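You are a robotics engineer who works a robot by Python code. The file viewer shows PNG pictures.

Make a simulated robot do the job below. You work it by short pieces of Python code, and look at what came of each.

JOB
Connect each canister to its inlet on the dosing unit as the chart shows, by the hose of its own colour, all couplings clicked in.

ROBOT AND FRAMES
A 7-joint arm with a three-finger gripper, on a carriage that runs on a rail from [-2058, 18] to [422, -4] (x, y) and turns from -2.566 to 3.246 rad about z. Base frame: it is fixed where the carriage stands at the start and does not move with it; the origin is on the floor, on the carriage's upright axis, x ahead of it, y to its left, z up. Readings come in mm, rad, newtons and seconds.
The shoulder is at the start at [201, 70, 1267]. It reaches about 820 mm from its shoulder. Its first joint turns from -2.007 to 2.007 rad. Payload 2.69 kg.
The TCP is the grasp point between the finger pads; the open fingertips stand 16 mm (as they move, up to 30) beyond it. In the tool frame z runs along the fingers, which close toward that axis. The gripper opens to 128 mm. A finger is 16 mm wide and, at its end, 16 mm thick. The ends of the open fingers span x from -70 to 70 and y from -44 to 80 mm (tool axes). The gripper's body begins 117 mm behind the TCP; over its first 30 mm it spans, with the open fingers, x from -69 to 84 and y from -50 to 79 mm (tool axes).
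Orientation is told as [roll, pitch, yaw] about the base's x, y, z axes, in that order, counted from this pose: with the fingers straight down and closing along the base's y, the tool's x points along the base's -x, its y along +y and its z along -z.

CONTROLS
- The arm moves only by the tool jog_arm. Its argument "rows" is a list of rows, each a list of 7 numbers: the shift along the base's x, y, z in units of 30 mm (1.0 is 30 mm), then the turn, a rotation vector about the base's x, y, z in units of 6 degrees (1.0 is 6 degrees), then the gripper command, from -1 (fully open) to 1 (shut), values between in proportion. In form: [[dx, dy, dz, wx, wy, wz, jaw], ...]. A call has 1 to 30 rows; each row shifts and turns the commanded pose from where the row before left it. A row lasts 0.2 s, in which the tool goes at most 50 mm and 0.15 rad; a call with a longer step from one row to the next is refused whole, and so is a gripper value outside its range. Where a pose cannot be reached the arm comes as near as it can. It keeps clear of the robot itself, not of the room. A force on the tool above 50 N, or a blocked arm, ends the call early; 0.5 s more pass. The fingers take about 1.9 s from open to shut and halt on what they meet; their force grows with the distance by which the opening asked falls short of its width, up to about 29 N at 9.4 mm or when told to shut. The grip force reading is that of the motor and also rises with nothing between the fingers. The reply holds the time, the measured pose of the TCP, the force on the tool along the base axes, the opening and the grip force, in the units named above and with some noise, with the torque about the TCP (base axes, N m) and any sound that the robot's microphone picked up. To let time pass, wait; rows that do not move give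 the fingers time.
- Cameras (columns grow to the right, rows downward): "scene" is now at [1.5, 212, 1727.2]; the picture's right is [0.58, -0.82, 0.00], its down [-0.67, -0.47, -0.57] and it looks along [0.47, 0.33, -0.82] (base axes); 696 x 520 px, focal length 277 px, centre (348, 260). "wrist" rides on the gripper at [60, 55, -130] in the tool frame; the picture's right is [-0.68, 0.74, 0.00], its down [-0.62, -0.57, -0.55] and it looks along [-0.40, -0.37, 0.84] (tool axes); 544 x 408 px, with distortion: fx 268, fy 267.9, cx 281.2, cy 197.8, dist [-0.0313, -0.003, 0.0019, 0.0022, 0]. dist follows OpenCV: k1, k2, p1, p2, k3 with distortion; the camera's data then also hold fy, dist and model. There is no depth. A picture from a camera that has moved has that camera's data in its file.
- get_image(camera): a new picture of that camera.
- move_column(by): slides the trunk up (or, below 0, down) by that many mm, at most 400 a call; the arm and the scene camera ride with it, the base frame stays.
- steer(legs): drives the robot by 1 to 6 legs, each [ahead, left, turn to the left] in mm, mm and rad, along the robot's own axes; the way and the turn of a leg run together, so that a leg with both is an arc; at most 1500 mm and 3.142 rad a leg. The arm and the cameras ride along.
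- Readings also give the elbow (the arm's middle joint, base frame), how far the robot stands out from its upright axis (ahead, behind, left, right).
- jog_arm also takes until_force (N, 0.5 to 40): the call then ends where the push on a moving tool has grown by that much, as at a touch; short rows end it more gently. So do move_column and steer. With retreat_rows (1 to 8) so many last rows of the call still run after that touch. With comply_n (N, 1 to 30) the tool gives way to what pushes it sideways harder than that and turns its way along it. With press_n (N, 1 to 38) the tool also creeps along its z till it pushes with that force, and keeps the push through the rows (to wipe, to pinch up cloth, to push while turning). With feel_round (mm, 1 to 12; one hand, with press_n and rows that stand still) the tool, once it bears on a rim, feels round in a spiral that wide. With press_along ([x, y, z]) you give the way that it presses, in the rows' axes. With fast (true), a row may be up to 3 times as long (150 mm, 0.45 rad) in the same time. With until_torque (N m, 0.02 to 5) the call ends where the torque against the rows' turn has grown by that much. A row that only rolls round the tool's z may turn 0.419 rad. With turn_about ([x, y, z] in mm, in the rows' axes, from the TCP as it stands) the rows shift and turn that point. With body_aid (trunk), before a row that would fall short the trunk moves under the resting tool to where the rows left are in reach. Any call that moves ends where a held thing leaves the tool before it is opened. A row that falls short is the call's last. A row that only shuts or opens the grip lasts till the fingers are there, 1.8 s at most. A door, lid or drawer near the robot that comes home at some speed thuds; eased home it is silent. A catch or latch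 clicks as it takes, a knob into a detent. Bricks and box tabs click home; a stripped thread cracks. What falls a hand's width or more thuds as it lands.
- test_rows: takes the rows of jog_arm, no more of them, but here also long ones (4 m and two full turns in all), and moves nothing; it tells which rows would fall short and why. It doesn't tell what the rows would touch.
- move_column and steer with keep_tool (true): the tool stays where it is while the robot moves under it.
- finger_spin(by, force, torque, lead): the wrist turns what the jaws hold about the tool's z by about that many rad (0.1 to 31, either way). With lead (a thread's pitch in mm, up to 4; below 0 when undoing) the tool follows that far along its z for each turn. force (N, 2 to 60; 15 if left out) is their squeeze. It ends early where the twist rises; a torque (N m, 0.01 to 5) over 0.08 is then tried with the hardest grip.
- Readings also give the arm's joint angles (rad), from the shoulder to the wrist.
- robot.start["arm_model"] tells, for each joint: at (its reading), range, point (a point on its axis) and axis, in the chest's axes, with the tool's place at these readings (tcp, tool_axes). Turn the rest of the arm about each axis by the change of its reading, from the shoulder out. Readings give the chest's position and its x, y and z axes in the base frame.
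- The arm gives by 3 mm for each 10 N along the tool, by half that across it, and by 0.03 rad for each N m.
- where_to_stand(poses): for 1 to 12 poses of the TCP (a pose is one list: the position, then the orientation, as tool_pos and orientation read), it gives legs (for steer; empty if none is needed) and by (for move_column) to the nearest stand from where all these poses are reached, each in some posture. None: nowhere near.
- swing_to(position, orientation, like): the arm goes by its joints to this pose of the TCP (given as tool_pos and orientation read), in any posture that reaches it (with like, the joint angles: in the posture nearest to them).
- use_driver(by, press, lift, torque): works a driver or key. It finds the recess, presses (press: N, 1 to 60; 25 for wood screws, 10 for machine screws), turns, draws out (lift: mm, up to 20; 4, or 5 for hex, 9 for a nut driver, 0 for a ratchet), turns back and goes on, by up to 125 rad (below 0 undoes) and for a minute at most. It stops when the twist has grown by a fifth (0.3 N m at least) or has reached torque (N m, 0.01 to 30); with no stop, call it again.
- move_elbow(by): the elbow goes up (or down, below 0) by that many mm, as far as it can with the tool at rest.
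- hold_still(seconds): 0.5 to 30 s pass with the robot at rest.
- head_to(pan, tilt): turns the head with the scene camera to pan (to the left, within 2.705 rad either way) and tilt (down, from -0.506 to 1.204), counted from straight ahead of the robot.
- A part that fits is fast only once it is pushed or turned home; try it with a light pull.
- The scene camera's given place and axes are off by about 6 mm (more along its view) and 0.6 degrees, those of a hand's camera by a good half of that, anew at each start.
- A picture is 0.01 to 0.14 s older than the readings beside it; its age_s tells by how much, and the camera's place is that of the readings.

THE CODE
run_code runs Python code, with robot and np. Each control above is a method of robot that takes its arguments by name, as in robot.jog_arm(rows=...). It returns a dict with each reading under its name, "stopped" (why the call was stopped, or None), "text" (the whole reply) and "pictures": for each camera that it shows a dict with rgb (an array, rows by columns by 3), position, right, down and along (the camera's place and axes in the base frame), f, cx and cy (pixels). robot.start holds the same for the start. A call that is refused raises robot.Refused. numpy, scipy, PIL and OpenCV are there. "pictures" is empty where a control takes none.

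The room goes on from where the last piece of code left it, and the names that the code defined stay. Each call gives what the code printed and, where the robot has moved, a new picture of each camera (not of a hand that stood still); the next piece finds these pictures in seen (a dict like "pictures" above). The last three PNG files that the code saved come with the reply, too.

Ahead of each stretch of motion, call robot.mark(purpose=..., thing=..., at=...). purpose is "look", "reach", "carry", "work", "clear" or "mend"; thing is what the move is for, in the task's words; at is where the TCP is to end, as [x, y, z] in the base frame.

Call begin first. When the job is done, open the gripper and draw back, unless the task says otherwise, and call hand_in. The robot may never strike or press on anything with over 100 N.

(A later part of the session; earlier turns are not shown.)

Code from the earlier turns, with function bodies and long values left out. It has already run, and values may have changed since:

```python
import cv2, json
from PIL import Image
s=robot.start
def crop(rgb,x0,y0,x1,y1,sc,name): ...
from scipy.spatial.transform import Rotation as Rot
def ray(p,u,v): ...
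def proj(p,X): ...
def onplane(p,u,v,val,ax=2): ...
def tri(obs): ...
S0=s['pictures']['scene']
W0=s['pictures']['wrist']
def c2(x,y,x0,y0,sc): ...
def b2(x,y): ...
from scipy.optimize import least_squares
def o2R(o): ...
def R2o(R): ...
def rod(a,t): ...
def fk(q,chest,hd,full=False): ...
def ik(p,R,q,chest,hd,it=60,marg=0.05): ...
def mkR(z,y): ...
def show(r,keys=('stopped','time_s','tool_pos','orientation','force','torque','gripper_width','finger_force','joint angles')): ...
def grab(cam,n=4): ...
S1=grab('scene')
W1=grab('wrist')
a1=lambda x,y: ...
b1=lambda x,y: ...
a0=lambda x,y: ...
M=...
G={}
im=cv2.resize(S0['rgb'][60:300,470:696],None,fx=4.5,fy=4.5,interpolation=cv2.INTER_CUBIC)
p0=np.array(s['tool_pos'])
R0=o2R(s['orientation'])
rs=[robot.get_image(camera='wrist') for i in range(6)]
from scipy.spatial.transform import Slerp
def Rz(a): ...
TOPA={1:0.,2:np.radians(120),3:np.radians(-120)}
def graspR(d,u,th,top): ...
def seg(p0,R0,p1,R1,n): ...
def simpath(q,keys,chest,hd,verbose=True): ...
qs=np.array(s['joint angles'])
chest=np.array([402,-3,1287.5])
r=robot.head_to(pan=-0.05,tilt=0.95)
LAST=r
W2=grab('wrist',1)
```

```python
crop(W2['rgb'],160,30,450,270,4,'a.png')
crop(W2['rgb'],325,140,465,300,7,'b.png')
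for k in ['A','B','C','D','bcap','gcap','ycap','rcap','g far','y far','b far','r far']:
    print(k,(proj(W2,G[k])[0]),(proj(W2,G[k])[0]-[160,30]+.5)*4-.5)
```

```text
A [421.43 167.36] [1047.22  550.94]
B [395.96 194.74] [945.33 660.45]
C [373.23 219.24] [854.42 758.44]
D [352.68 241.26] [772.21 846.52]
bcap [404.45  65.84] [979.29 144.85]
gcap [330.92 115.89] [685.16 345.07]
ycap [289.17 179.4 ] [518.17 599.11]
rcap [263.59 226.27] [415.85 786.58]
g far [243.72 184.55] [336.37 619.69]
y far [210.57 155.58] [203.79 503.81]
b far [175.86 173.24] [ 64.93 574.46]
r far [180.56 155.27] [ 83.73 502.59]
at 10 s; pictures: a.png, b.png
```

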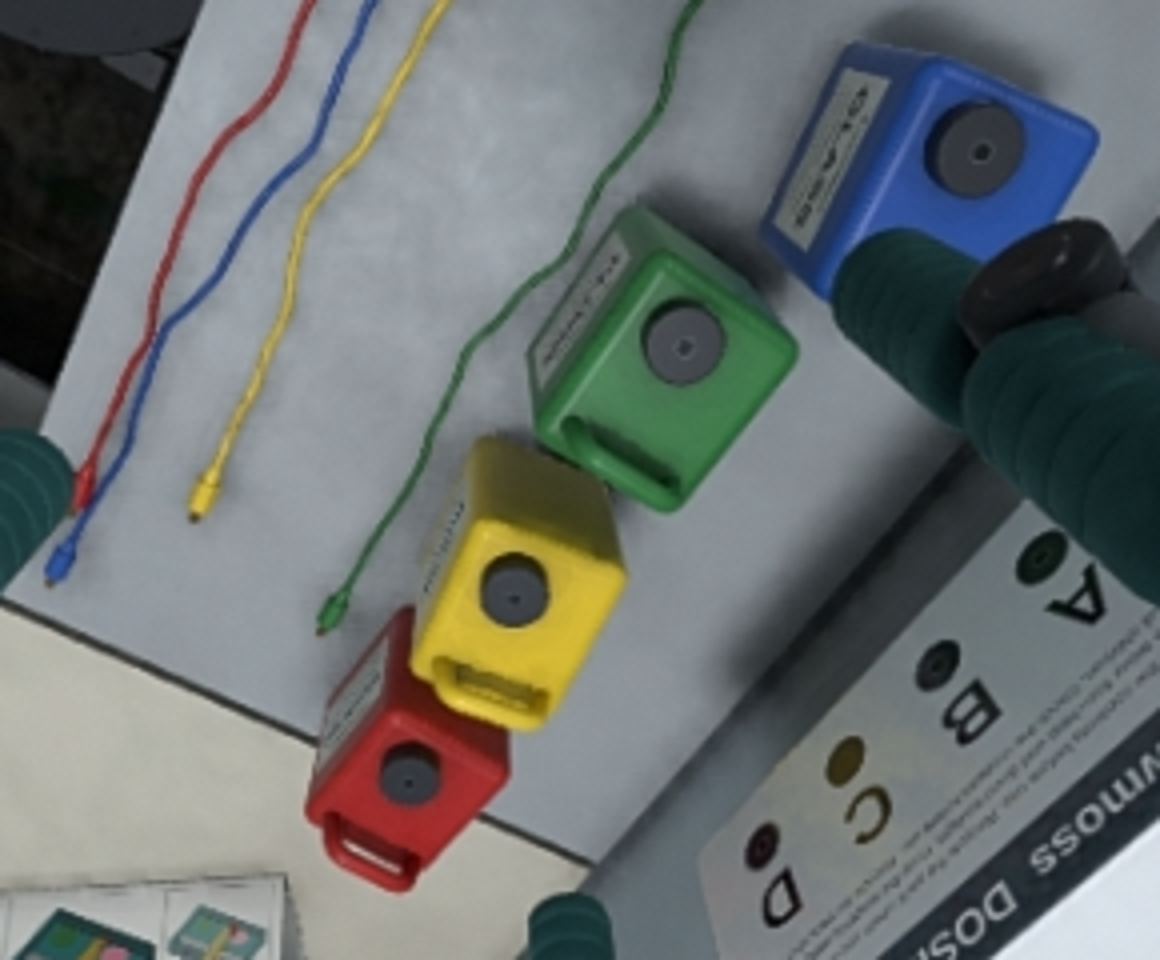

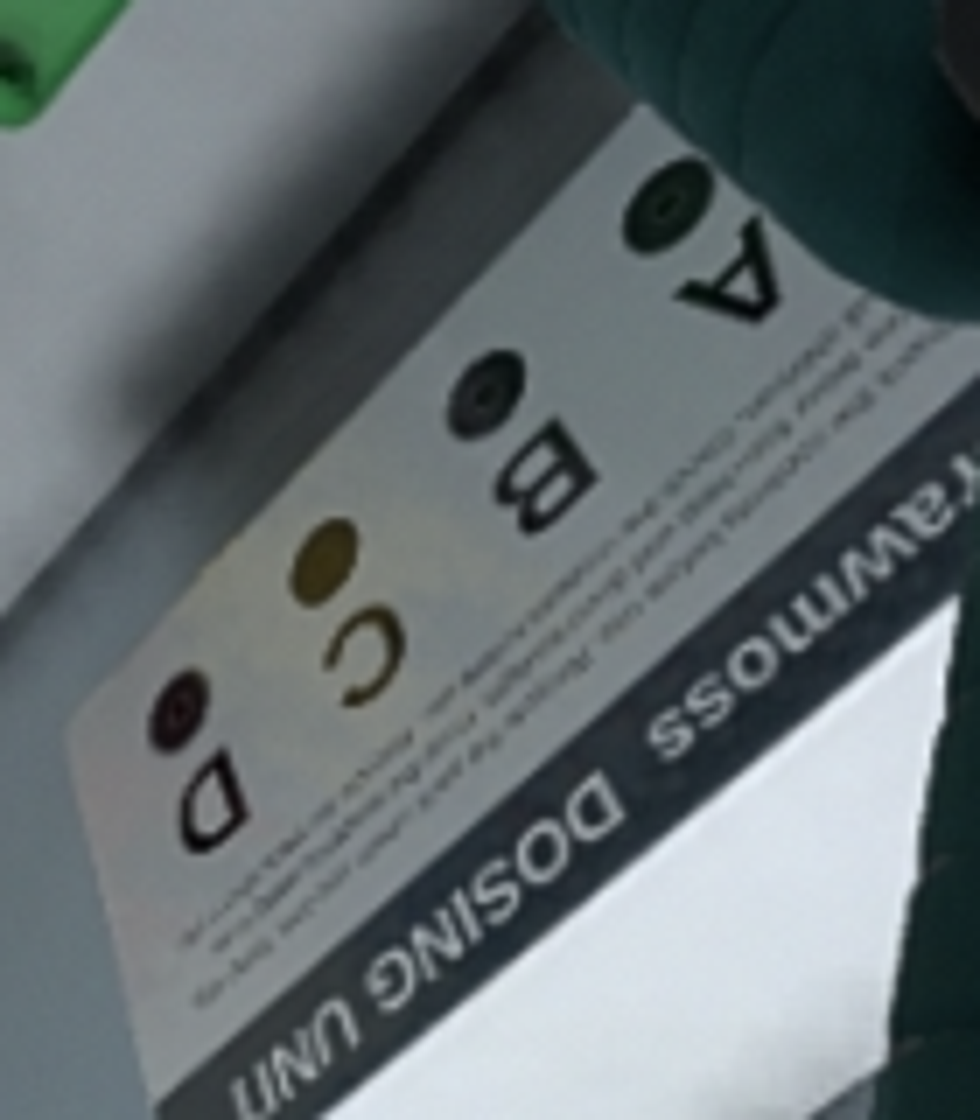

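```python
VIEWS=[]
def pose(r=None):
    r=r or LAST
    return np.array(r['tool_pos'],float),o2R(r['orientation'])
def jawof(w): return float(np.clip(1-2*w/128,-1,1))
JAW=-1.
def path_rows(p0,R0,keys,jaw0,jaw1=None,step=32,rstep=0.11,ease=True,jfrac=(0,1),nmin=2,corner=40):
    """keys: list of (p,R); smooth (rounded) path through them"""
    P=[np.array(p0,float)];Rs=[R0]
    for p,R in keys:
        n=max(2,int(max(np.linalg.norm(np.array(p)-P[-1])/2,Rot.from_matrix(R@Rs[-1].T).magnitude()/ (2*rstep/step))))
        for pp,RR in seg(P[-1],Rs[-1],np.array(p,float),R,n):P.append(pp);Rs.append(RR)
    P=np.array(P);Qt=Rot.from_matrix(np.array(Rs)).as_quat()
    for i in range(1,len(Qt)):
        if Qt[i]@Qt[i-1]<0:Qt[i]*=-1
    if len(keys)>1 and corner:
        h=int(corner/2);X=np.hstack([P,Qt]);Y=X.copy()
        for i in range(len(X)):
            k=min(h,i,len(X)-1-i);Y[i]=X[i-k:i+k+1].mean(0)
        P=Y[:,:3];Qt=Y[:,3:]
    RR=Rot.from_quat(Qt)
    ds=np.maximum(np.linalg.norm(np.diff(P,axis=0),axis=1)/step,(RR[1:]*RR[:-1].inv()).magnitude()/rstep)+1e-9
    S=np.r_[0,np.cumsum(ds)]
    n=max(nmin,int(np.ceil(S[-1]))+(2 if ease and S[-1]>2 else 0))
    w=np.ones(n)
    if ease and n>=5:w[0]=w[-1]=.35;w[1]=w[-2]=.75
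    t=np.r_[0,np.cumsum(w)]/w.sum()*S[-1];t[-1]=S[-1]
    Pp=np.stack([np.interp(t,S,P[:,i]) for i in range(3)],1);Rr=Slerp(S,RR)(np.clip(t,0,S[-1]))
    jaw1=jaw0 if jaw1 is None else jaw1
    rows=[]
    for i in range(n):
        f=np.clip(((i+1)/n-jfrac[0])/(jfrac[1]-jfrac[0]),0,1)
        rows.append([*((Pp[i+1]-Pp[i])/30),*((Rr[i+1]*Rr[i].inv()).as_rotvec()/np.radians(6)),jaw0+(jaw1-jaw0)*f])
    return [[float(x) for x in r] for r in rows]
def snap(r,tag=''):
    p=dict(robot.get_image(camera='wrist')['pictures']['wrist']);p['tp'],p['tR']=pose(r);p['tag']=tag;p['w']=r['gripper_width'];p['q']=r['joint angles'];VIEWS.append(p);return p
def go(keys,jaw=None,test=False,tag='',kw={},**k):
    global LAST,JAW
    p,R=pose();rows=path_rows(p,R,keys,JAW,jaw,**k)
    assert len(rows)<=30,len(rows)
    t=robot.test_rows(rows=rows)['text']
    if test or 'every row is in reach' not in t:
        print(len(rows),'rows;',t);return None
    r=robot.jog_arm(rows=rows,**kw);LAST=r;JAW=rows[-1][6];show(r)
    p1,R1=pose();print('   err',p1-keys[-1][0],np.degrees(Rot.from_matrix(R1@keys[-1][1].T).as_rotvec()))
    snap(r,tag);print('   view',len(VIEWS)-1)
    return r
VIEWS.append(W2);W2['tag']='overview'
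TOP=2
def prime(R): return R@Rz(-TOPA[TOP])
Rg=graspR([-1,-0.02,0],[0,0,1],30,TOP)
pin=np.array([150,386.5,763.])
tcp=pin-prime(Rg)@[0,-9,22]
pre=tcp+[45,0,85]
robot.mark(purpose='reach',thing='yellow hose, left plug',at=[float(x) for x in tcp])
r=go([(pre,Rg)],jaw=jawof(38),step=36,tag='ynear pre')
```

```text
stopped=None | time_s=14.6 | tool_pos=[208.2, 383.6, 865.2] | orientation=[-0.719, 0.851, -0.847] | force=[-0.6, 0.0, 0.5] | torque=[0.02, 0.0, 0.01] | gripper_width=38.0 | finger_force=0.0 | joint angles=[-0.803, 0.99, 1.648, 1.908, 1.042, 1.047, -0.222]
   >> ["joints allow a turn about the tool's z of: [3.491, -3.316]"]
   err [-1.35 -3.19 -1.59] [-0.01  0.26 -0.34]
   view 1
at 15 s; pictures: scene, wrist
```

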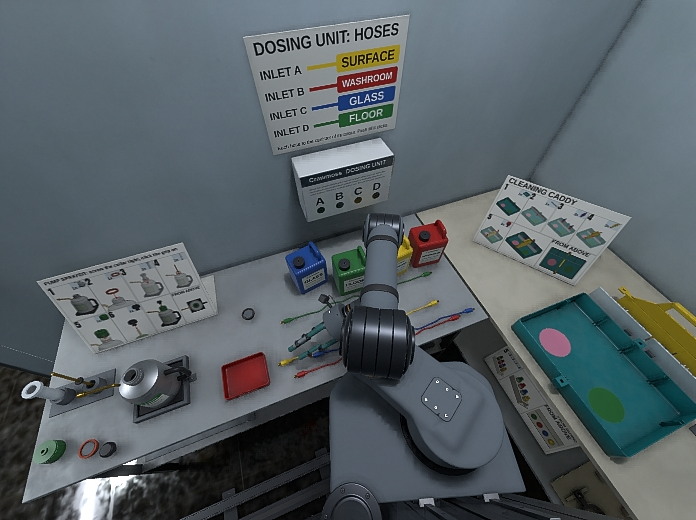

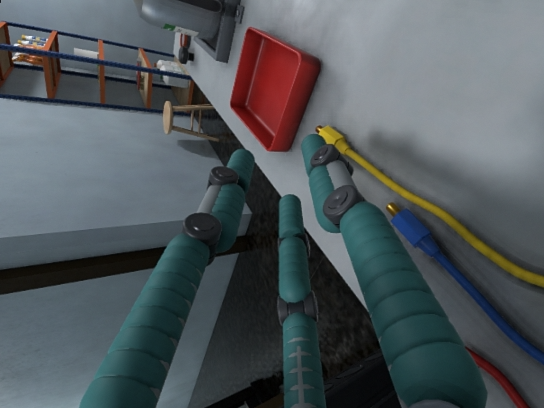

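```python
V=VIEWS[1]
crop(V['rgb'],210,100,460,290,4.5,'a.png')
crop(V['rgb'],370,185,460,275,11,'b.png')
crop(V['rgb'],295,110,375,180,12,'c.png')
print(V['position'],V['tp'],V['tR'].T@(V['position']-V['tp']),V['tR'].T@V['right'],V['tR'].T@V['along'])
print(fk(LAST['joint angles'],LAST['chest position'],np.arctan2(LAST['chest axes'][0][1],LAST['chest axes'][0][0]))[0],LAST['chest position'],LAST['chest axes'])
```

```text
[308.3 462.4 950.8] [208.2 383.6 865.2] [  59.59   54.95 -130.33] [-0.68  0.74  0.  ] [-0.4  -0.37  0.84]
[206.88 382.05 866.54] [400.7, -4.2, 1289.8] [[0.304, 0.9527, -0.0001], [-0.9527, 0.304, -0.0001], [0.0, 0.0001, 1.0]]
at 15 s; pictures: a.png, b.png, c.png
```

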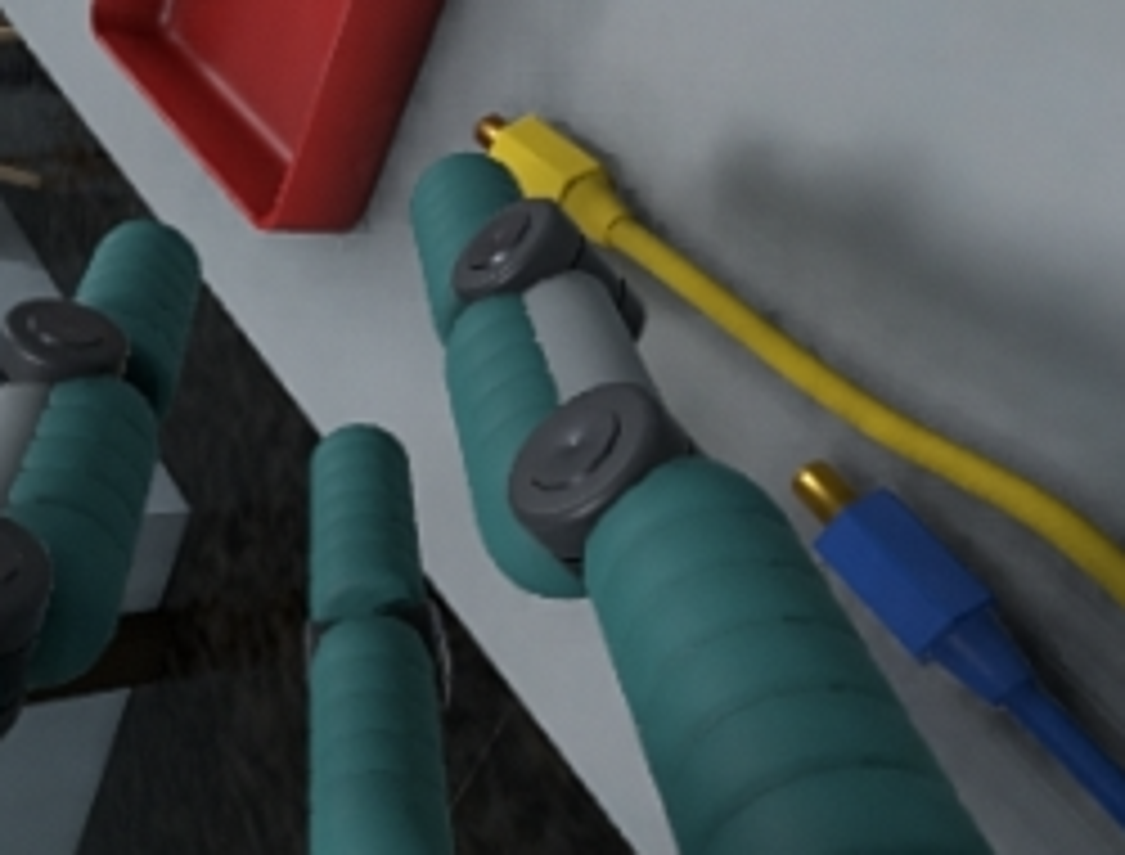

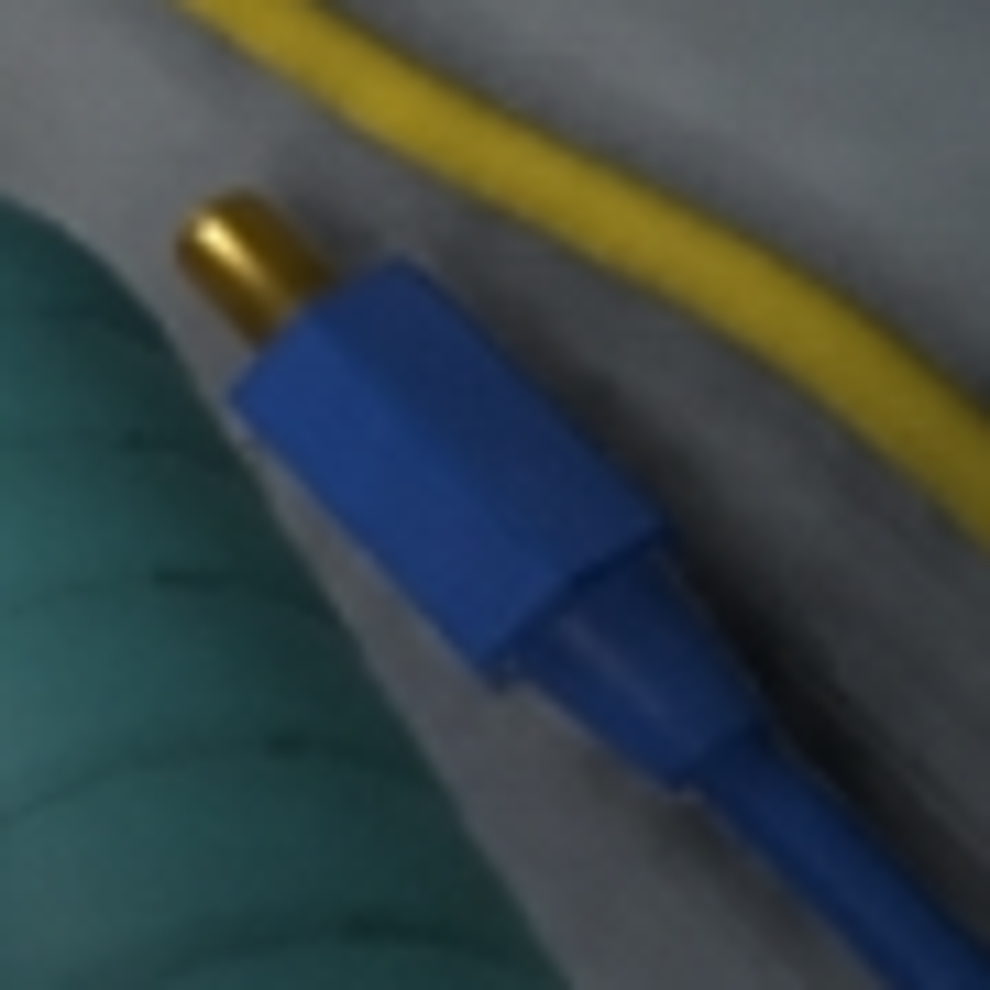

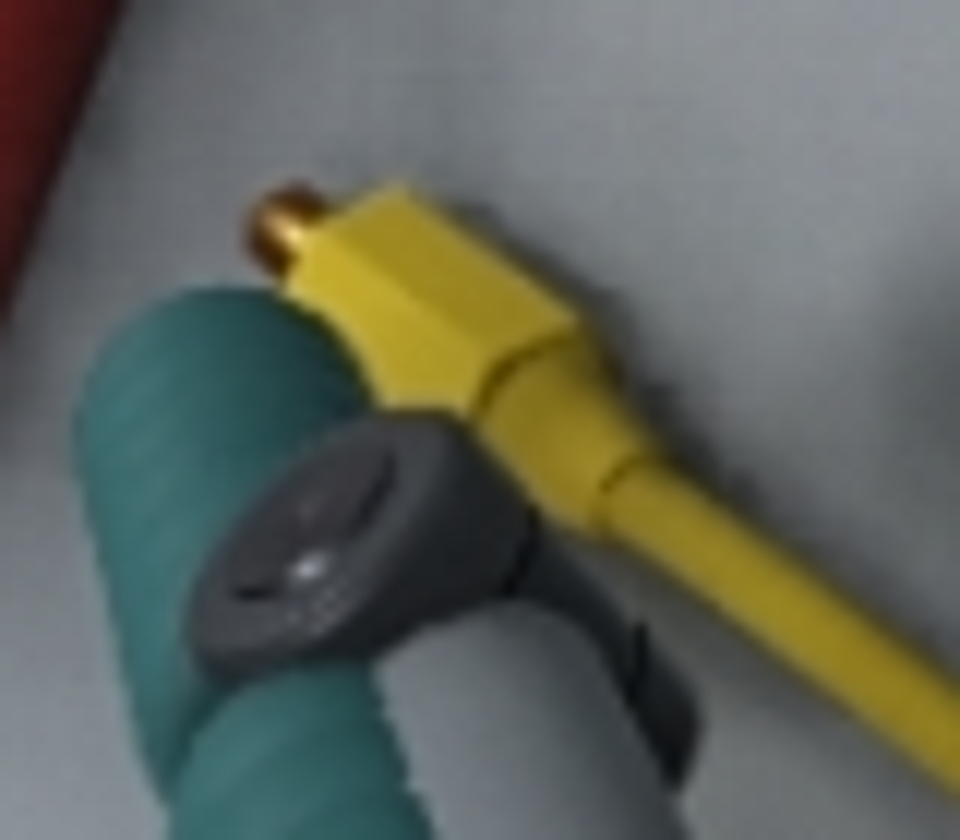

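```python
# nominal camera in tool frame
cs=[];Rs=[]
for v in VIEWS:
    cs.append(v['tR'].T@(v['position']-v['tp']));Rs.append(v['tR'].T@np.stack([v['right'],v['down'],v['along']],1))
cs.append(R0.T@(W0['position']-p0));Rs.append(R0.T@np.stack([W0['right'],W0['down'],W0['along']],1))
print(cs)
CN=np.array([60,55,-130.]);RN=Rot.from_matrix(np.array(Rs)).mean().as_matrix();print(RN*100)
KW=np.array([[268,0,281.2],[0,267.9,197.8],[0,0,1]]);DW=np.array(W0['dist'])
CAL=np.zeros(6)
def camtool(cal=None):
    cal=CAL if cal is None else cal
    return CN+cal[:3],Rot.from_rotvec(cal[3:6]).as_matrix()@RN
def pcam(c):
    x=c[:,0]/c[:,2];y=c[:,1]/c[:,2];r2=x*x+y*y;k=1+DW[0]*r2+DW[1]*r2*r2
    xd=x*k+2*DW[2]*x*y+DW[3]*(r2+2*x*x);yd=y*k+DW[2]*(r2+2*y*y)+2*DW[3]*x*y
    return np.stack([268*xd+281.2,267.9*yd+197.8],1)
def ptool(X,cal=None):
    c,R=camtool(cal);return pcam((np.atleast_2d(X)-c)@R)
def raytool(uv,cal=None):
    c,R=camtool(cal);xy=cv2.undistortPoints(np.array(uv,float).reshape(-1,1,2),KW,DW)[:,0]
    d=np.c_[xy,np.ones(len(xy))]@R.T;return c,d/np.linalg.norm(d,axis=1)[:,None]
FANG={1:90,2:-30,3:210}
def sph(n=400):
    i=np.arange(n)+.5;ph=np.arccos(1-2*i/n);th=np.pi*(1+5**.5)*i;return np.stack([np.cos(th)*np.sin(ph),np.sin(th)*np.sin(ph),np.cos(ph)],1)
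SP=sph(1500)
def capsule(f,Rr,zt,L=20,rad=8):
    a=np.radians(FANG[f]);c=np.array([Rr*np.cos(a),Rr*np.sin(a),zt-rad]);return np.vstack([c+SP*rad,c-[0,0,L]+SP*rad])
def overlay(rgb,box,sc,hulls=(),lines=(),pts=(),name='a.png',gain=1.0):
    x0,y0,x1,y1=box;im=cv2.resize(np.clip(rgb[y0:y1,x0:x1]*gain,0,255).astype(np.uint8),None,fx=sc,fy=sc,interpolation=cv2.INTER_CUBIC)
    T=lambda uv:((np.array(uv,float)-[x0,y0]+.5)*sc-.5)
    for h in hulls: cv2.polylines(im,[cv2.convexHull((T(h)*16).astype(np.int32))],True,(255,255,255),1,cv2.LINE_AA,4)
    for l in lines: cv2.polylines(im,[(T(l)*16).astype(np.int32)],False,(255,0,255),1,cv2.LINE_AA,4)
    for p in pts: cv2.drawMarker(im,tuple(int(round(x)) for x in T(p)),(0,255,255),cv2.MARKER_CROSS,10,1)
    Image.fromarray(im).save(name)
overlay(W2['rgb'],(90,70,450,320),3,[ptool(capsule(f,72,16)) for f in(1,2,3)],name='a.png')
overlay(V['rgb'],(200,120,370,270),7,[ptool(capsule(f,27,30)) for f in(1,2,3)],name='b.png')
```

```text
[array([  59.89,   53.25, -130.47]), array([  59.59,   54.95, -130.33]), array([  60.33,   55.5 , -129.04])]
[[-67.73 -61.5  -40.39]
 [ 73.57 -56.59 -37.2 ]
 [  0.02 -54.91  83.57]]
at 15 s; pictures: a.png, b.png
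```

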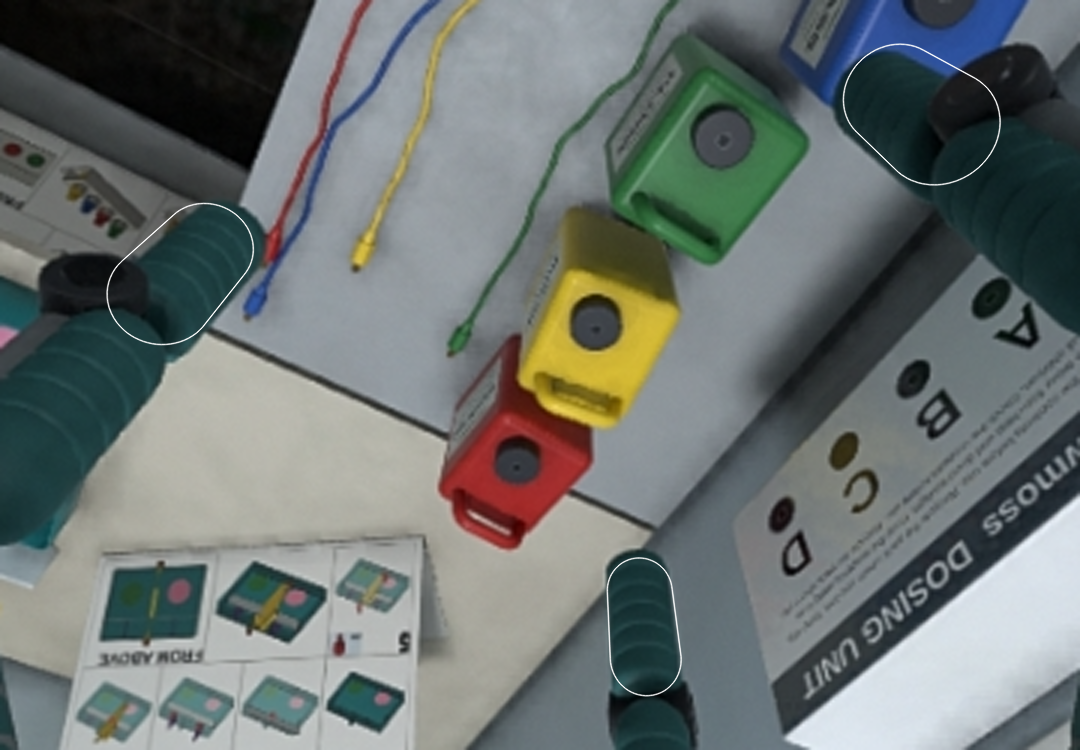

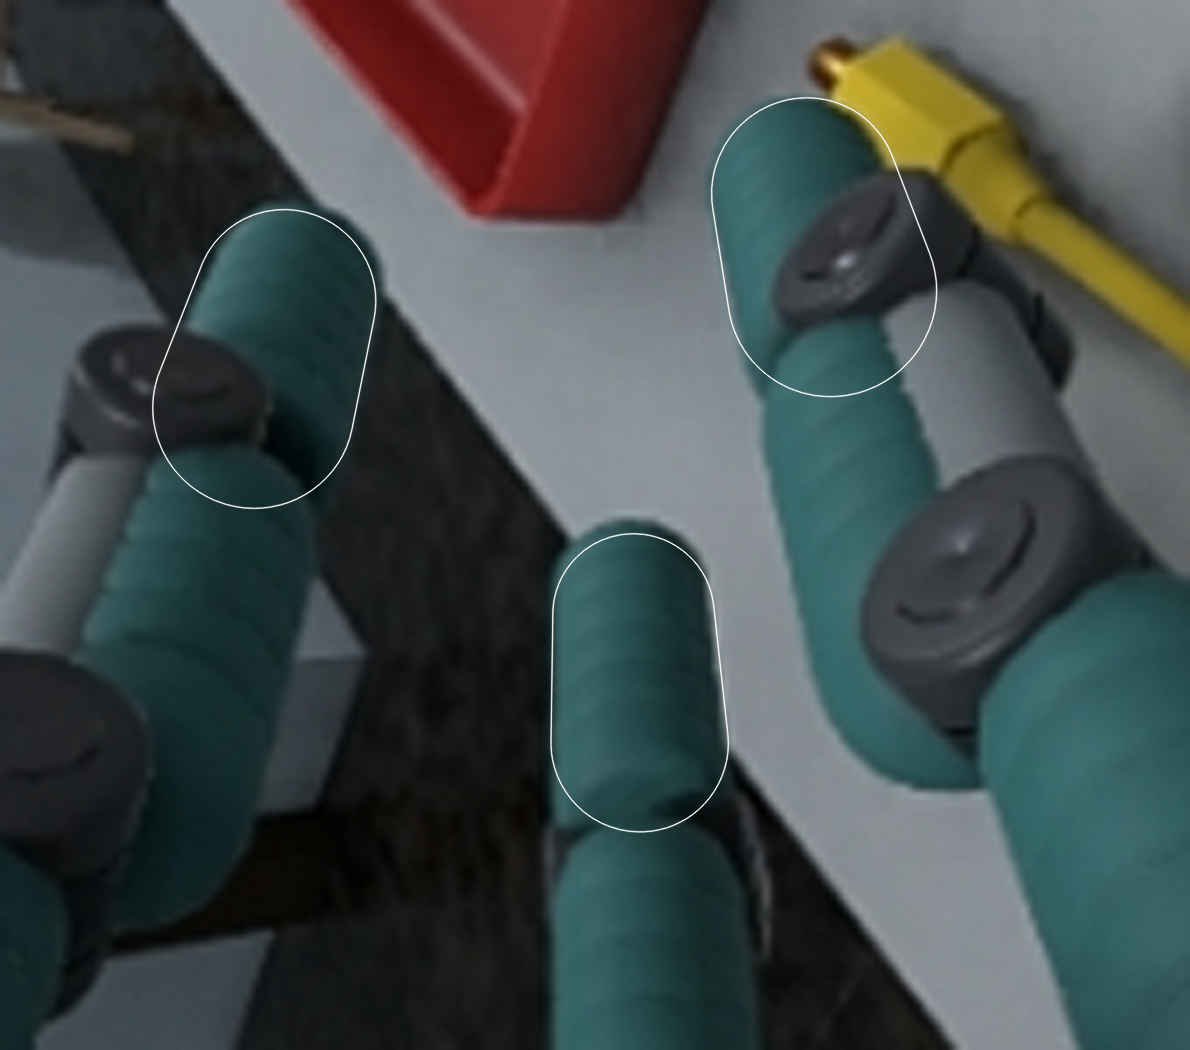

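```python
from scipy.ndimage import map_coordinates
def samp(rgb,uv): return np.stack([map_coordinates(rgb[...,c].astype(float),[uv[...,1],uv[...,0]],order=3,mode='nearest') for c in range(3)],-1)
def teal(c): return ((c[...,1]+c[...,2])/2-c[...,0])/(c.sum(-1)/3+5)
def finger_edges(rgb,f,Rr,zt,cal=None,rng=6,L=14):
    H=cv2.convexHull(ptool(capsule(f,Rr,zt,L=L),cal).astype(np.float32))[:,0].astype(float)
    Hc=np.vstack([H,H[:1]]);S=np.r_[0,np.cumsum(np.linalg.norm(np.diff(Hc,axis=0),axis=1))]
    t=np.arange(0,S[-1],2.);P=np.stack([np.interp(t,S,Hc[:,i]) for i in(0,1)],1)
    T=np.roll(P,-1,0)-np.roll(P,1,0);N=np.stack([T[:,1],-T[:,0]],1);N/=np.linalg.norm(N,axis=1)[:,None]
    N*=np.sign(((P-P.mean(0))*N).sum(1))[:,None]
    ss=np.arange(-rng,rng+.01,.25);C=samp(rgb,P[:,None]+N[:,None]*ss[None,:,None]);out=[]
    for p,n,c in zip(P,N,C):
        tl=teal(c)
        if tl[:4].mean()<.35 or tl[-4:].mean()>.25:continue
        i=np.argmax(tl<(tl[:4].mean()+tl[-4:].mean())/2)
        if i<8 or i>len(ss)-9:continue
        ci,co=c[i-8],c[i+8];d=co-ci
        if np.linalg.norm(d)<45 or co.mean()<60:continue
        a=(c[i-8:i+9]-ci)@d/(d@d);j=np.argmax(a>.5);x=ss[i-8+j-1]+.25*(.5-a[j-1])/(a[j]-a[j-1]);out.append(p+n*x)
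    return np.array(out).reshape(-1,2)
def finger_res(uv,f,Rr,zt,cal,rad=8):
    c,d=raytool(uv,cal);a=np.radians(FANG[f]);e=np.array([Rr*np.cos(a),Rr*np.sin(a),zt-8]);w=e-c
    dz=d[:,2];tt=(w[2]-(d@w)*dz)/(1-dz*dz);tt=np.clip(tt,0,40)
    X=w-np.outer(tt,[0,0,1]);return np.linalg.norm(X-(X*d).sum(1)[:,None]*d,axis=1)-rad
FE=[]
for im_,Rr,zt,key in[(W0,72,16,0),(W1,72,16,0),(W2,72,16,0),(V,27,30,1)]:
    for f in(1,2,3):
        e=finger_edges(im_['rgb'],f,Rr,zt+(1 if key else 0),cal=np.array([0,0,-1.5,0,0,0]));print(Rr,f,len(e))
        if len(e):FE.append((e,f,Rr,key))
def fres(x):
    return np.concatenate([finger_res(e,f,Rr,[16,x[6]][k],x[:6],x[7]) for e,f,Rr,k in FE])
sol=least_squares(lambda x:np.r_[fres(x)/.3,x[:3]/3,x[3:6]/.006],[0,0,0,0,0,0,30,8],loss='soft_l1')
print(sol.x[:3],np.degrees(sol.x[3:6]),sol.x[6:],np.median(np.abs(fres(sol.x))))
cal=sol.x[:6]
overlay(W2['rgb'],(90,70,450,320),3,[ptool(capsule(f,72,16),cal) for f in(1,2,3)],pts=np.vstack([e for e,f,Rr,k in FE if k==0])[::3],name='a.png')
overlay(V['rgb'],(200,120,370,270),7,[ptool(capsule(f,27,sol.x[6]),cal) for f in(1,2,3)],pts=np.vstack([e for e,f,Rr,k in FE if k==1]),name='b.png')
```

```text
72 1 13
72 2 0
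72 3 34
72 1 31
72 2 0
72 3 30
72 1 16
72 2 34
72 3 42
27 1 19
27 2 12
27 3 24
[ 1.01 -0.42 -7.1 ] [-0.55  0.29 -0.23] [30.39  7.85] 0.07125542483410818
at 15 s; pictures: a.png, b.png
```

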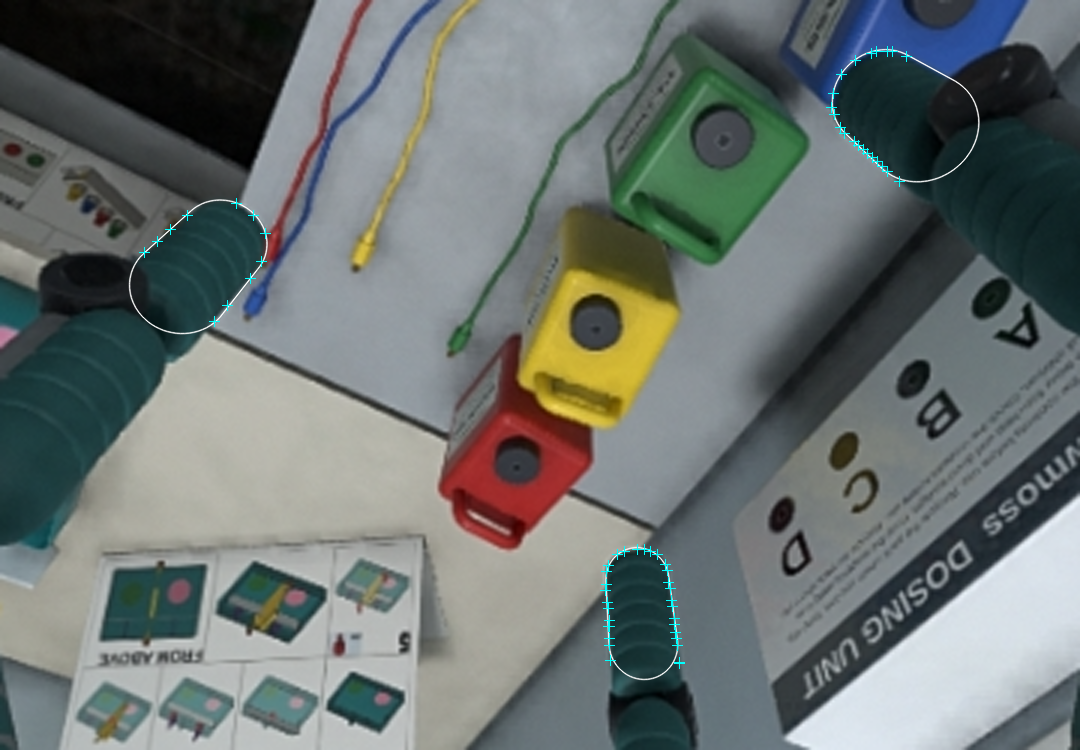

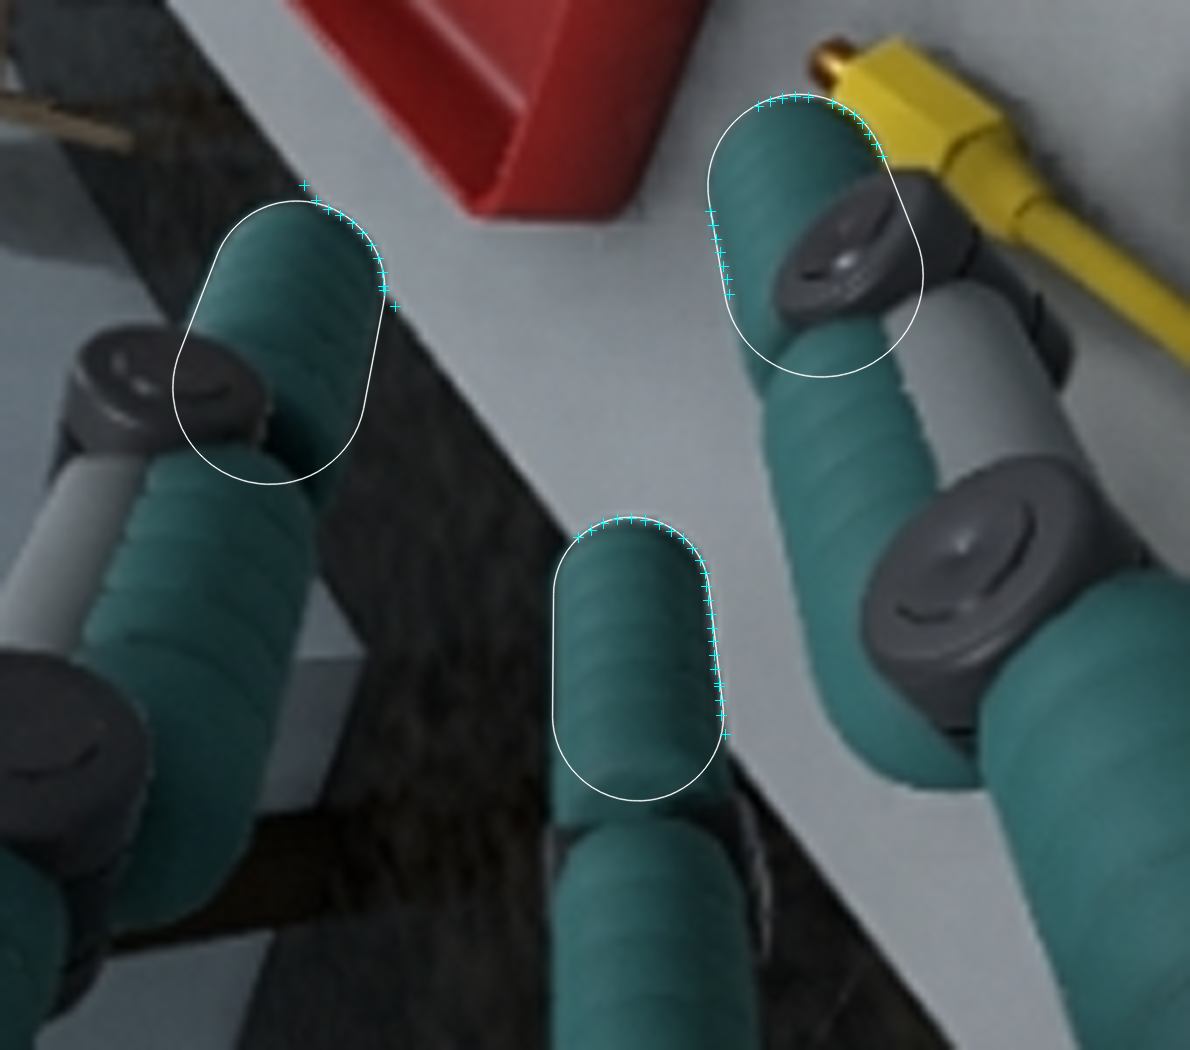

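```python
CAL=sol.x[:6].copy()
def toolpose(v):
    R=np.stack([v['right'],v['down'],v['along']],1)@RN.T;U,_,Vt=np.linalg.svd(R);R=U@Vt
    return v['position']-R@CN,R
def pw(v,X,cal=None):
    p,R=toolpose(v);return ptool((np.atleast_2d(X)-p)@R,cal)
def rayw(v,uv,cal=None):
    p,R=toolpose(v);c,d=raytool(uv,cal);return p+R@c,d@R.T
SCAL=np.zeros(6)
def ps(v,X,sc=None):
    sc=SCAL if sc is None else sc
    R=np.stack([v['right'],v['down'],v['along']],1);c=(np.atleast_2d(X)-v['position']-R@sc[:3])@(R@Rot.from_rotvec(sc[3:]).as_matrix())
    return np.stack([c[:,0]/c[:,2]*v['f']+v['cx'],c[:,1]/c[:,2]*v['f']+v['cy']],1)
wa=lambda x,y:c2(x,y,160,30,4); wb=lambda x,y:c2(x,y,325,140,7); w0=lambda x,y:c2(x,y,330,0,5)
vb=lambda x,y:c2(x,y,370,185,11); vc=lambda x,y:c2(x,y,295,110,12)
OBS={k:[('s',S0,u),('s',S1,v)] for k,(u,v) in M.items() if k not in('backcorner','yhandle')}
for k,uv in {'A':wb(667,205),'B':wb(486,395),'C':wb(324,562),'D':wb(179,711),'bcap':wa(982,152),'gcap':wa(685,346),'ycap':wa(515,598),'rcap':wa(409,783),'g far':wa(333,608),'y far':wa(204,495),'b far':wa(60,562),'uBR':wb(68,728),'corner':wa(0,597)}.items():OBS[k].append(('w',W2,uv))
OBS['y far'].append(('w',W0,w0(518,385)));OBS['g far'].append(('w',W0,w0(790,280)))
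OBS['b near'].append(('w',V,vb(450,462)));OBS['y near'].append(('w',V,vc(432,318)))
keys=list(OBS)
flat=[k for k in keys if 'near' in k or 'far' in k]
def ba(x):
    cal=x[:6];sc=x[8:14];P=x[15:].reshape(-1,3);res=[fres(x[:8])/.3,cal[:3]/3.5,cal[3:]/.006,sc[:3]/6,sc[3:]/.01]
    for k,X in zip(keys,P):
        for t,v,uv in OBS[k]:
            res.append(((ps(v,X,sc) if t=='s' else pw(v,X,cal))[0]-uv)/(.5 if v is not V else 1.2))
        if k in flat:res.append([(X[2]-x[14])/.3])
    return np.concatenate(res)
x0=np.r_[sol.x,np.zeros(6),763,np.ravel([G[k] for k in keys])]
B=least_squares(ba,x0,loss='soft_l1',x_scale='jac')
print(B.x[:3],np.degrees(B.x[3:6]),B.x[6:8],B.x[8:11],np.degrees(B.x[11:14]),B.x[14])
CAL=B.x[:6].copy();SCAL=B.x[8:14].copy()
for k,X in zip(keys,B.x[15:].reshape(-1,3)):
    G[k]=X;print(k,X,[np.round((ps(v,X) if t=='s' else pw(v,X))[0]-uv,1).tolist() for t,v,uv in OBS[k]])
```

```text
[ 1.09  0.67 -6.33] [-0.14  0.2  -0.15] [30.27  7.85] [ 5.61 -2.51 -0.58] [-0.11 -0.35  0.74] 771.4157278064857
A [ 409.48  757.82 1046.28] [[-0.2, -0.1], [0.0, 0.1], [-0.0, -0.0]]
B [ 478.42  754.23 1050.52] [[0.0, -0.1], [0.2, -0.1], [0.0, -0.2]]
C [ 548.78  755.28 1048.4 ] [[0.3, 0.0], [0.2, -0.1], [0.2, -0.1]]
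D [ 618.33  754.06 1049.24] [[0.4, 0.1], [0.1, -0.0], [0.2, 0.0]]
bcap [282.14 654.29 940.45] [[-0.4, -0.2], [-0.1, -0.1], [-0.3, -0.1]]
gcap [429.64 586.85 939.17] [[-0.0, 0.0], [-0.1, -0.0], [-0.1, 0.1]]
ycap [603.52 587.74 936.15] [[-0.2, -0.4], [0.2, 0.3], [0.1, -0.1]]
rcap [754.07 595.93 944.62] [[0.0, -0.4], [0.1, 0.4], [0.3, -0.1]]
uTL [ 356.72  755.34 1201.53] [[0.1, 0.1], [-0.0, -0.1]]
uTR [ 671.31  755.97 1199.84] [[0.3, 0.3], [-0.0, -0.4]]
uBL [ 356.29  756.56 1007.65] [[0.2, 0.1], [-0.0, -0.2]]
uBR [ 674.29  758.74 1002.47] [[-0.6, 0.0], [-0.2, -0.0], [-0.4, 0.1]]
ubackL [ 356.76  860.39 1202.04] [[-0.2, -0.2], [0.0, 0.3]]
ubackR [ 674.91  866.1  1197.2 ] [[-0.0, -0.0], [0.0, 0.0]]
g near [179.77 532.34 771.42] [[-0.1, 0.2], [0.2, 0.0]]
g far [762.94 523.43 771.43] [[-0.2, -0.0], [-0.1, 0.2], [0.7, 1.5], [-0.5, 0.1]]
y near [136.2  388.88 771.38] [[-0.2, -0.0], [0.2, -0.2], [-1.0, 0.3]]
y far [719.92 398.73 771.45] [[-0.2, 0.6], [-0.1, -0.0], [0.9, 0.5], [-0.3, 0.6]]
b near [246.26 373.81 771.38] [[-0.2, -0.3], [0.4, 0.0], [-0.7, -0.1]]
b far [826.42 323.17 771.43] [[0.3, 0.1], [-0.2, 0.7], [0.9, 0.6]]
r near [179.07 330.79 771.42] [[-0.2, 0.1], [0.2, 0.1]]
r far [763.12 318.33 771.41] [[0.2, -0.3], [-0.2, 0.0]]
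corner [895.49 280.55 743.58] [[-0.6, 0.3], [0.8, -1.2], [-0.5, -1.3]]
at 15 s; pictures: none, as the robot has not moved
```

```python
def hitz(v,uv,z):
    c,d=rayw(v,uv);return c+d*((z-c[2])/d[:,2])[:,None]
def plugR(yaw,pitch=0,roll=0): return Rz(yaw)@rod([0,1.,0],pitch)@rod([1.,0,0],roll)   # x = nose, z = top
def corners(c,R,L,w,h,sg): return c+(np.array(sg)*[L/2,w/2,h/2])@R.T
# near side (towards +y) of a plug that points to -x is its local -y
bl=[((1,1,1),vb(232,397)),((1,-1,1),vb(315,305)),((1,-1,-1),vb(402,258)),((-1,-1,-1),vb(668,528)),((-1,-1,1),vb(572,580)),((-1,1,1),vb(478,665))]
yl=[((1,-1,1),vc(318,228)),((1,-1,-1),vc(402,183)),((-1,-1,-1),vc(580,322)),((-1,-1,1),vc(492,362))]
def f(x):
    r=[]
    for o,l in((0,bl),(3,yl)):
        r.append((pw(V,corners(np.r_[x[o:o+2],771.4],plugR(x[o+2]),*x[6:9],[a for a,b in l]))-[b for a,b in l]).ravel())
    return np.concatenate(r)
so=least_squares(f,[246,373,np.pi,136,388,np.pi,28,14,14]);print(so.x,np.degrees(so.x[[2,5]]),so.fun)
print(hitz(V,[vb(212,222),vb(720,765),vb(300,300)],771.4))
```

```text
[246.27 373.4    3.05 136.55 388.44   3.14  23.61   9.96  10.01] [174.66 179.92] [-0.33 -0.37  0.16 -1.32  0.    1.92 -0.47  1.36  0.71 -1.49 -0.09  0.   -0.32 -2.36  0.28  2.41  0.21  2.11 -0.2  -2.05]
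[[223.8  375.81 771.4 ]
 [270.61 371.   771.4 ]
 [232.2  375.75 771.4 ]]
at 15 s; pictures: none, as the robot has not moved
```

```python
def hexv(c,R,L,rr,l):  # l: (end, angle deg from local -y towards +z)
    l=np.array(l,float);a=np.radians(l[:,1]);return c+np.stack([l[:,0]*L/2,-rr*np.cos(a),rr*np.sin(a)],1)@R.T
for n,st in((6,60),(8,45),(5,72)):
    bl2=[((1,2*st),vb(232,397)),((1,st),vb(315,305)),((1,0),vb(402,258)),((-1,0),vb(668,528)),((-1,st),vb(572,580)),((-1,2*st),vb(478,665))]
    yl2=[((1,st),vc(318,228)),((1,0),vc(402,183)),((-1,0),vc(580,322)),((-1,st),vc(492,362))]
    def f(x):
        r=[]
        for o,l,ro in((0,bl2,x[8]),(3,yl2,x[9])):
            r.append((pw(V,hexv(np.r_[x[o:o+2],771.4],plugR(x[o+2],0,ro),x[6],x[7],[a for a,b in l]))-[b for a,b in l]).ravel())
        return np.concatenate(r)
    so=least_squares(f,[246,373,np.pi,136,388,np.pi,25,8,0,0]);print(n,so.x,np.degrees(so.x[[2,5,8,9]]),so.fun)
```

```text
6 [247.14 373.29   3.05 140.05 388.81   3.14  23.24   8.15   0.09  -0.02] [174.62 179.99   5.15  -1.38] [-0.08 -0.42 -0.42  0.21  0.38  0.4   0.15 -0.03 -0.15 -0.07  0.12 -0.08 -0.12 -0.2   0.02  0.17  0.12 -0.16 -0.03  0.18]
8 [247.76 372.73   3.05 141.35 387.65   3.14  22.98   9.96  -0.16  -0.19] [174.74 179.85  -9.13 -10.61] [-0.28 -0.53 -0.29  0.54  0.36  0.22  0.21 -0.22 -0.03  0.17  0.02 -0.17  0.13 -0.2  -0.15  0.16 -0.13 -0.14  0.16  0.19]
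5 [246.8  373.6    3.05 139.37 389.37   3.14  23.38   7.39   0.29   0.11] [174.48 180.12  16.45   6.35] [ 0.14 -0.36 -0.54 -0.08  0.4   0.56  0.07  0.16 -0.28 -0.26  0.25 -0.01 -0.37 -0.19  0.21  0.19  0.36 -0.17 -0.23  0.17]
at 15 s; pictures: none, as the robot has not moved
```

```python
from scipy.optimize import minimize
from scipy.ndimage import gaussian_filter
PL=dict(L=23.3,r=8.1,lt=11.,rt=3.8,lc=13.,c0=6.3,c1=4.2)
def finger_caps(w):
    Rr=w/2+8;out=[]
    for f in(1,2,3):
        a=np.radians(FANG[f]);u=np.array([np.cos(a),np.sin(a),0]);t=np.array([-u[1],u[0],0]);z=np.array([0,0,1.])
        out+=[(u*Rr+z*22.2,u*Rr-z*5,8),(u*(Rr+1)-z*10,u*(Rr+1)-z*38,8.7),(u*(Rr+7)-z*5-t*6,u*(Rr+7)-z*5+t*6,7.5),(u*(Rr+7)-z*5,u*(Rr+8)-z*40,7),(u*(Rr+8)-z*40-t*6,u*(Rr+8)-z*40+t*6,8.5),(u*(Rr+5)-z*48,u*30-z*117,10)]
    return out
def occluded(Xt,w,marg=1.0):
    c,_=camtool();D=Xt-c;dist=np.linalg.norm(D,axis=1);D=D/dist[:,None];occ=np.zeros(len(Xt),bool)
    for a,b,rad in finger_caps(w):
        for t in np.linspace(0,1,12):
            q=a+(b-a)*t-c;s_=D@q;occ|=(np.linalg.norm(q-D*s_[:,None],axis=1)<rad+marg)&(s_<dist+2)
    return occ
def plug_edges(c,R,cam,P=None,inner=True):
    """edge samples (point, tangent, part) of a plug at c,R seen from cam (same frame)"""
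    P=P or PL;e=(cam-c)@R;L=P['L'];E=[]
    ang=np.radians(np.arange(6)*60.);Vx=np.stack([np.zeros(6),np.cos(ang),np.sin(ang)],1)*P['r'];X=np.array([1.,0,0])
    nrm=np.stack([np.zeros(6),np.cos(ang+np.pi/6),np.sin(ang+np.pi/6)],1);vis=nrm@e>P['r']*.866
    def line(a,b,n,part):
        for t in np.linspace(.12,.88,n):E.append((a+(b-a)*t,(b-a)/np.linalg.norm(b-a),part))
    for i in range(6):
        j=(i+1)%6
        if vis[i]!=vis[i-1] or(inner and vis[i] and vis[i-1]):line(Vx[i]-X*L/2,Vx[i]+X*L/2,10,0 if vis[i]!=vis[i-1] else 3)
        if vis[i]:
            line(Vx[i]+X*L/2,Vx[j]+X*L/2,5,0);line(Vx[i]-X*L/2,Vx[j]-X*L/2,4,3)
    ph=np.arctan2(e[2],e[1]);rad=lambda a:np.array([0,np.cos(a),np.sin(a)])
    hid=min(P['lt']-2,(P['r']*.9)*abs(e[0]-L/2)/np.hypot(e[1],e[2])*.8) if e[0]<L/2 else 0
    for sg in(-1,1):
        u=rad(ph+sg*np.pi/2)
        line(X*(L/2+hid)+u*P['rt'],X*(L/2+P['lt']-1)+u*P['rt'],4,1)
        line(-X*(L/2+2)+u*(P['c0']+(P['c1']-P['c0'])*2/P['lc']),-X*(L/2+P['lc'])+u*P['c1'],6,2)
    for a in np.linspace(-1.1,1.1,7):
        a=ph+a+(0 if e[0]<L/2 else np.pi);E.append((X*(L/2+P['lt']-.5)+rad(a)*(P['rt']-.4),rad(a+np.pi/2),1))
    return np.array([a for a,b,p in E]),np.array([b for a,b,p in E]),np.array([p for a,b,p in E])
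def draw_plug(v,c,R,world=True):
    p,Rt=toolpose(v) if world else (np.zeros(3),np.eye(3))
    ct=(c-p)@Rt;R_=Rt.T@R;A,T,_=plug_edges(ct,R_,camtool()[0]);X=ct+A@R_.T;T=T@R_.T;oc=occluded(X,v['w'])
    return [ptool(np.array([x-t*.7,x+t*.7])) for x,t,o in zip(X,T,oc) if not o]
def fing_hulls(w): return [ptool(np.vstack([a+SP[::4]*r,b+SP[::4]*r])) for a,b,r in finger_caps(w) if b[2]>-100]
yc=np.array([140.05,388.8,771.4]);yR=plugR(np.pi)
overlay(V['rgb'],(210,100,460,290),4.5,fing_hulls(38),draw_plug(V,yc,yR)+draw_plug(V,np.array([247.14,373.29,771.4]),plugR(3.047)),name='a.png')
def fakeview(p,R,w):
    C=R@RN;return dict(position=p+R@CN,right=C[:,0],down=C[:,1],along=C[:,2],w=w)
def grasp_tcp(c,R,th,Rr=18.3,back=7.2,up=1.0,top=None):
    top=top or TOP;d=R[:,0].copy();d[2]=0;d/=np.linalg.norm(d);Rg=graspR(d,[0,0,1],th,top)
    return c-d*back+[0,0,up]-(Rg@Rz(-TOPA[top]))@[0,-Rr/2,22.2],Rg
tcp,Rg=grasp_tcp(yc,yR,20);ims=[]
for off,w in(([25,0,22],30),([0,0,0],21),([12,0,20],30)):
    fv=fakeview(tcp+off,Rg,w);overlay(np.zeros((408,544,3),np.uint8),(220,90,370,230),3,fing_hulls(w),draw_plug(fv,yc,yR),name='t.tmp.png');ims.append(np.array(Image.open('t.tmp.png')))
import os;os.remove('t.tmp.png')
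Image.fromarray(np.hstack(ims)).save('b.png');print(tcp)
```

```text
[164.98 388.8  788.59]
at 15 s; pictures: a.png, b.png
```

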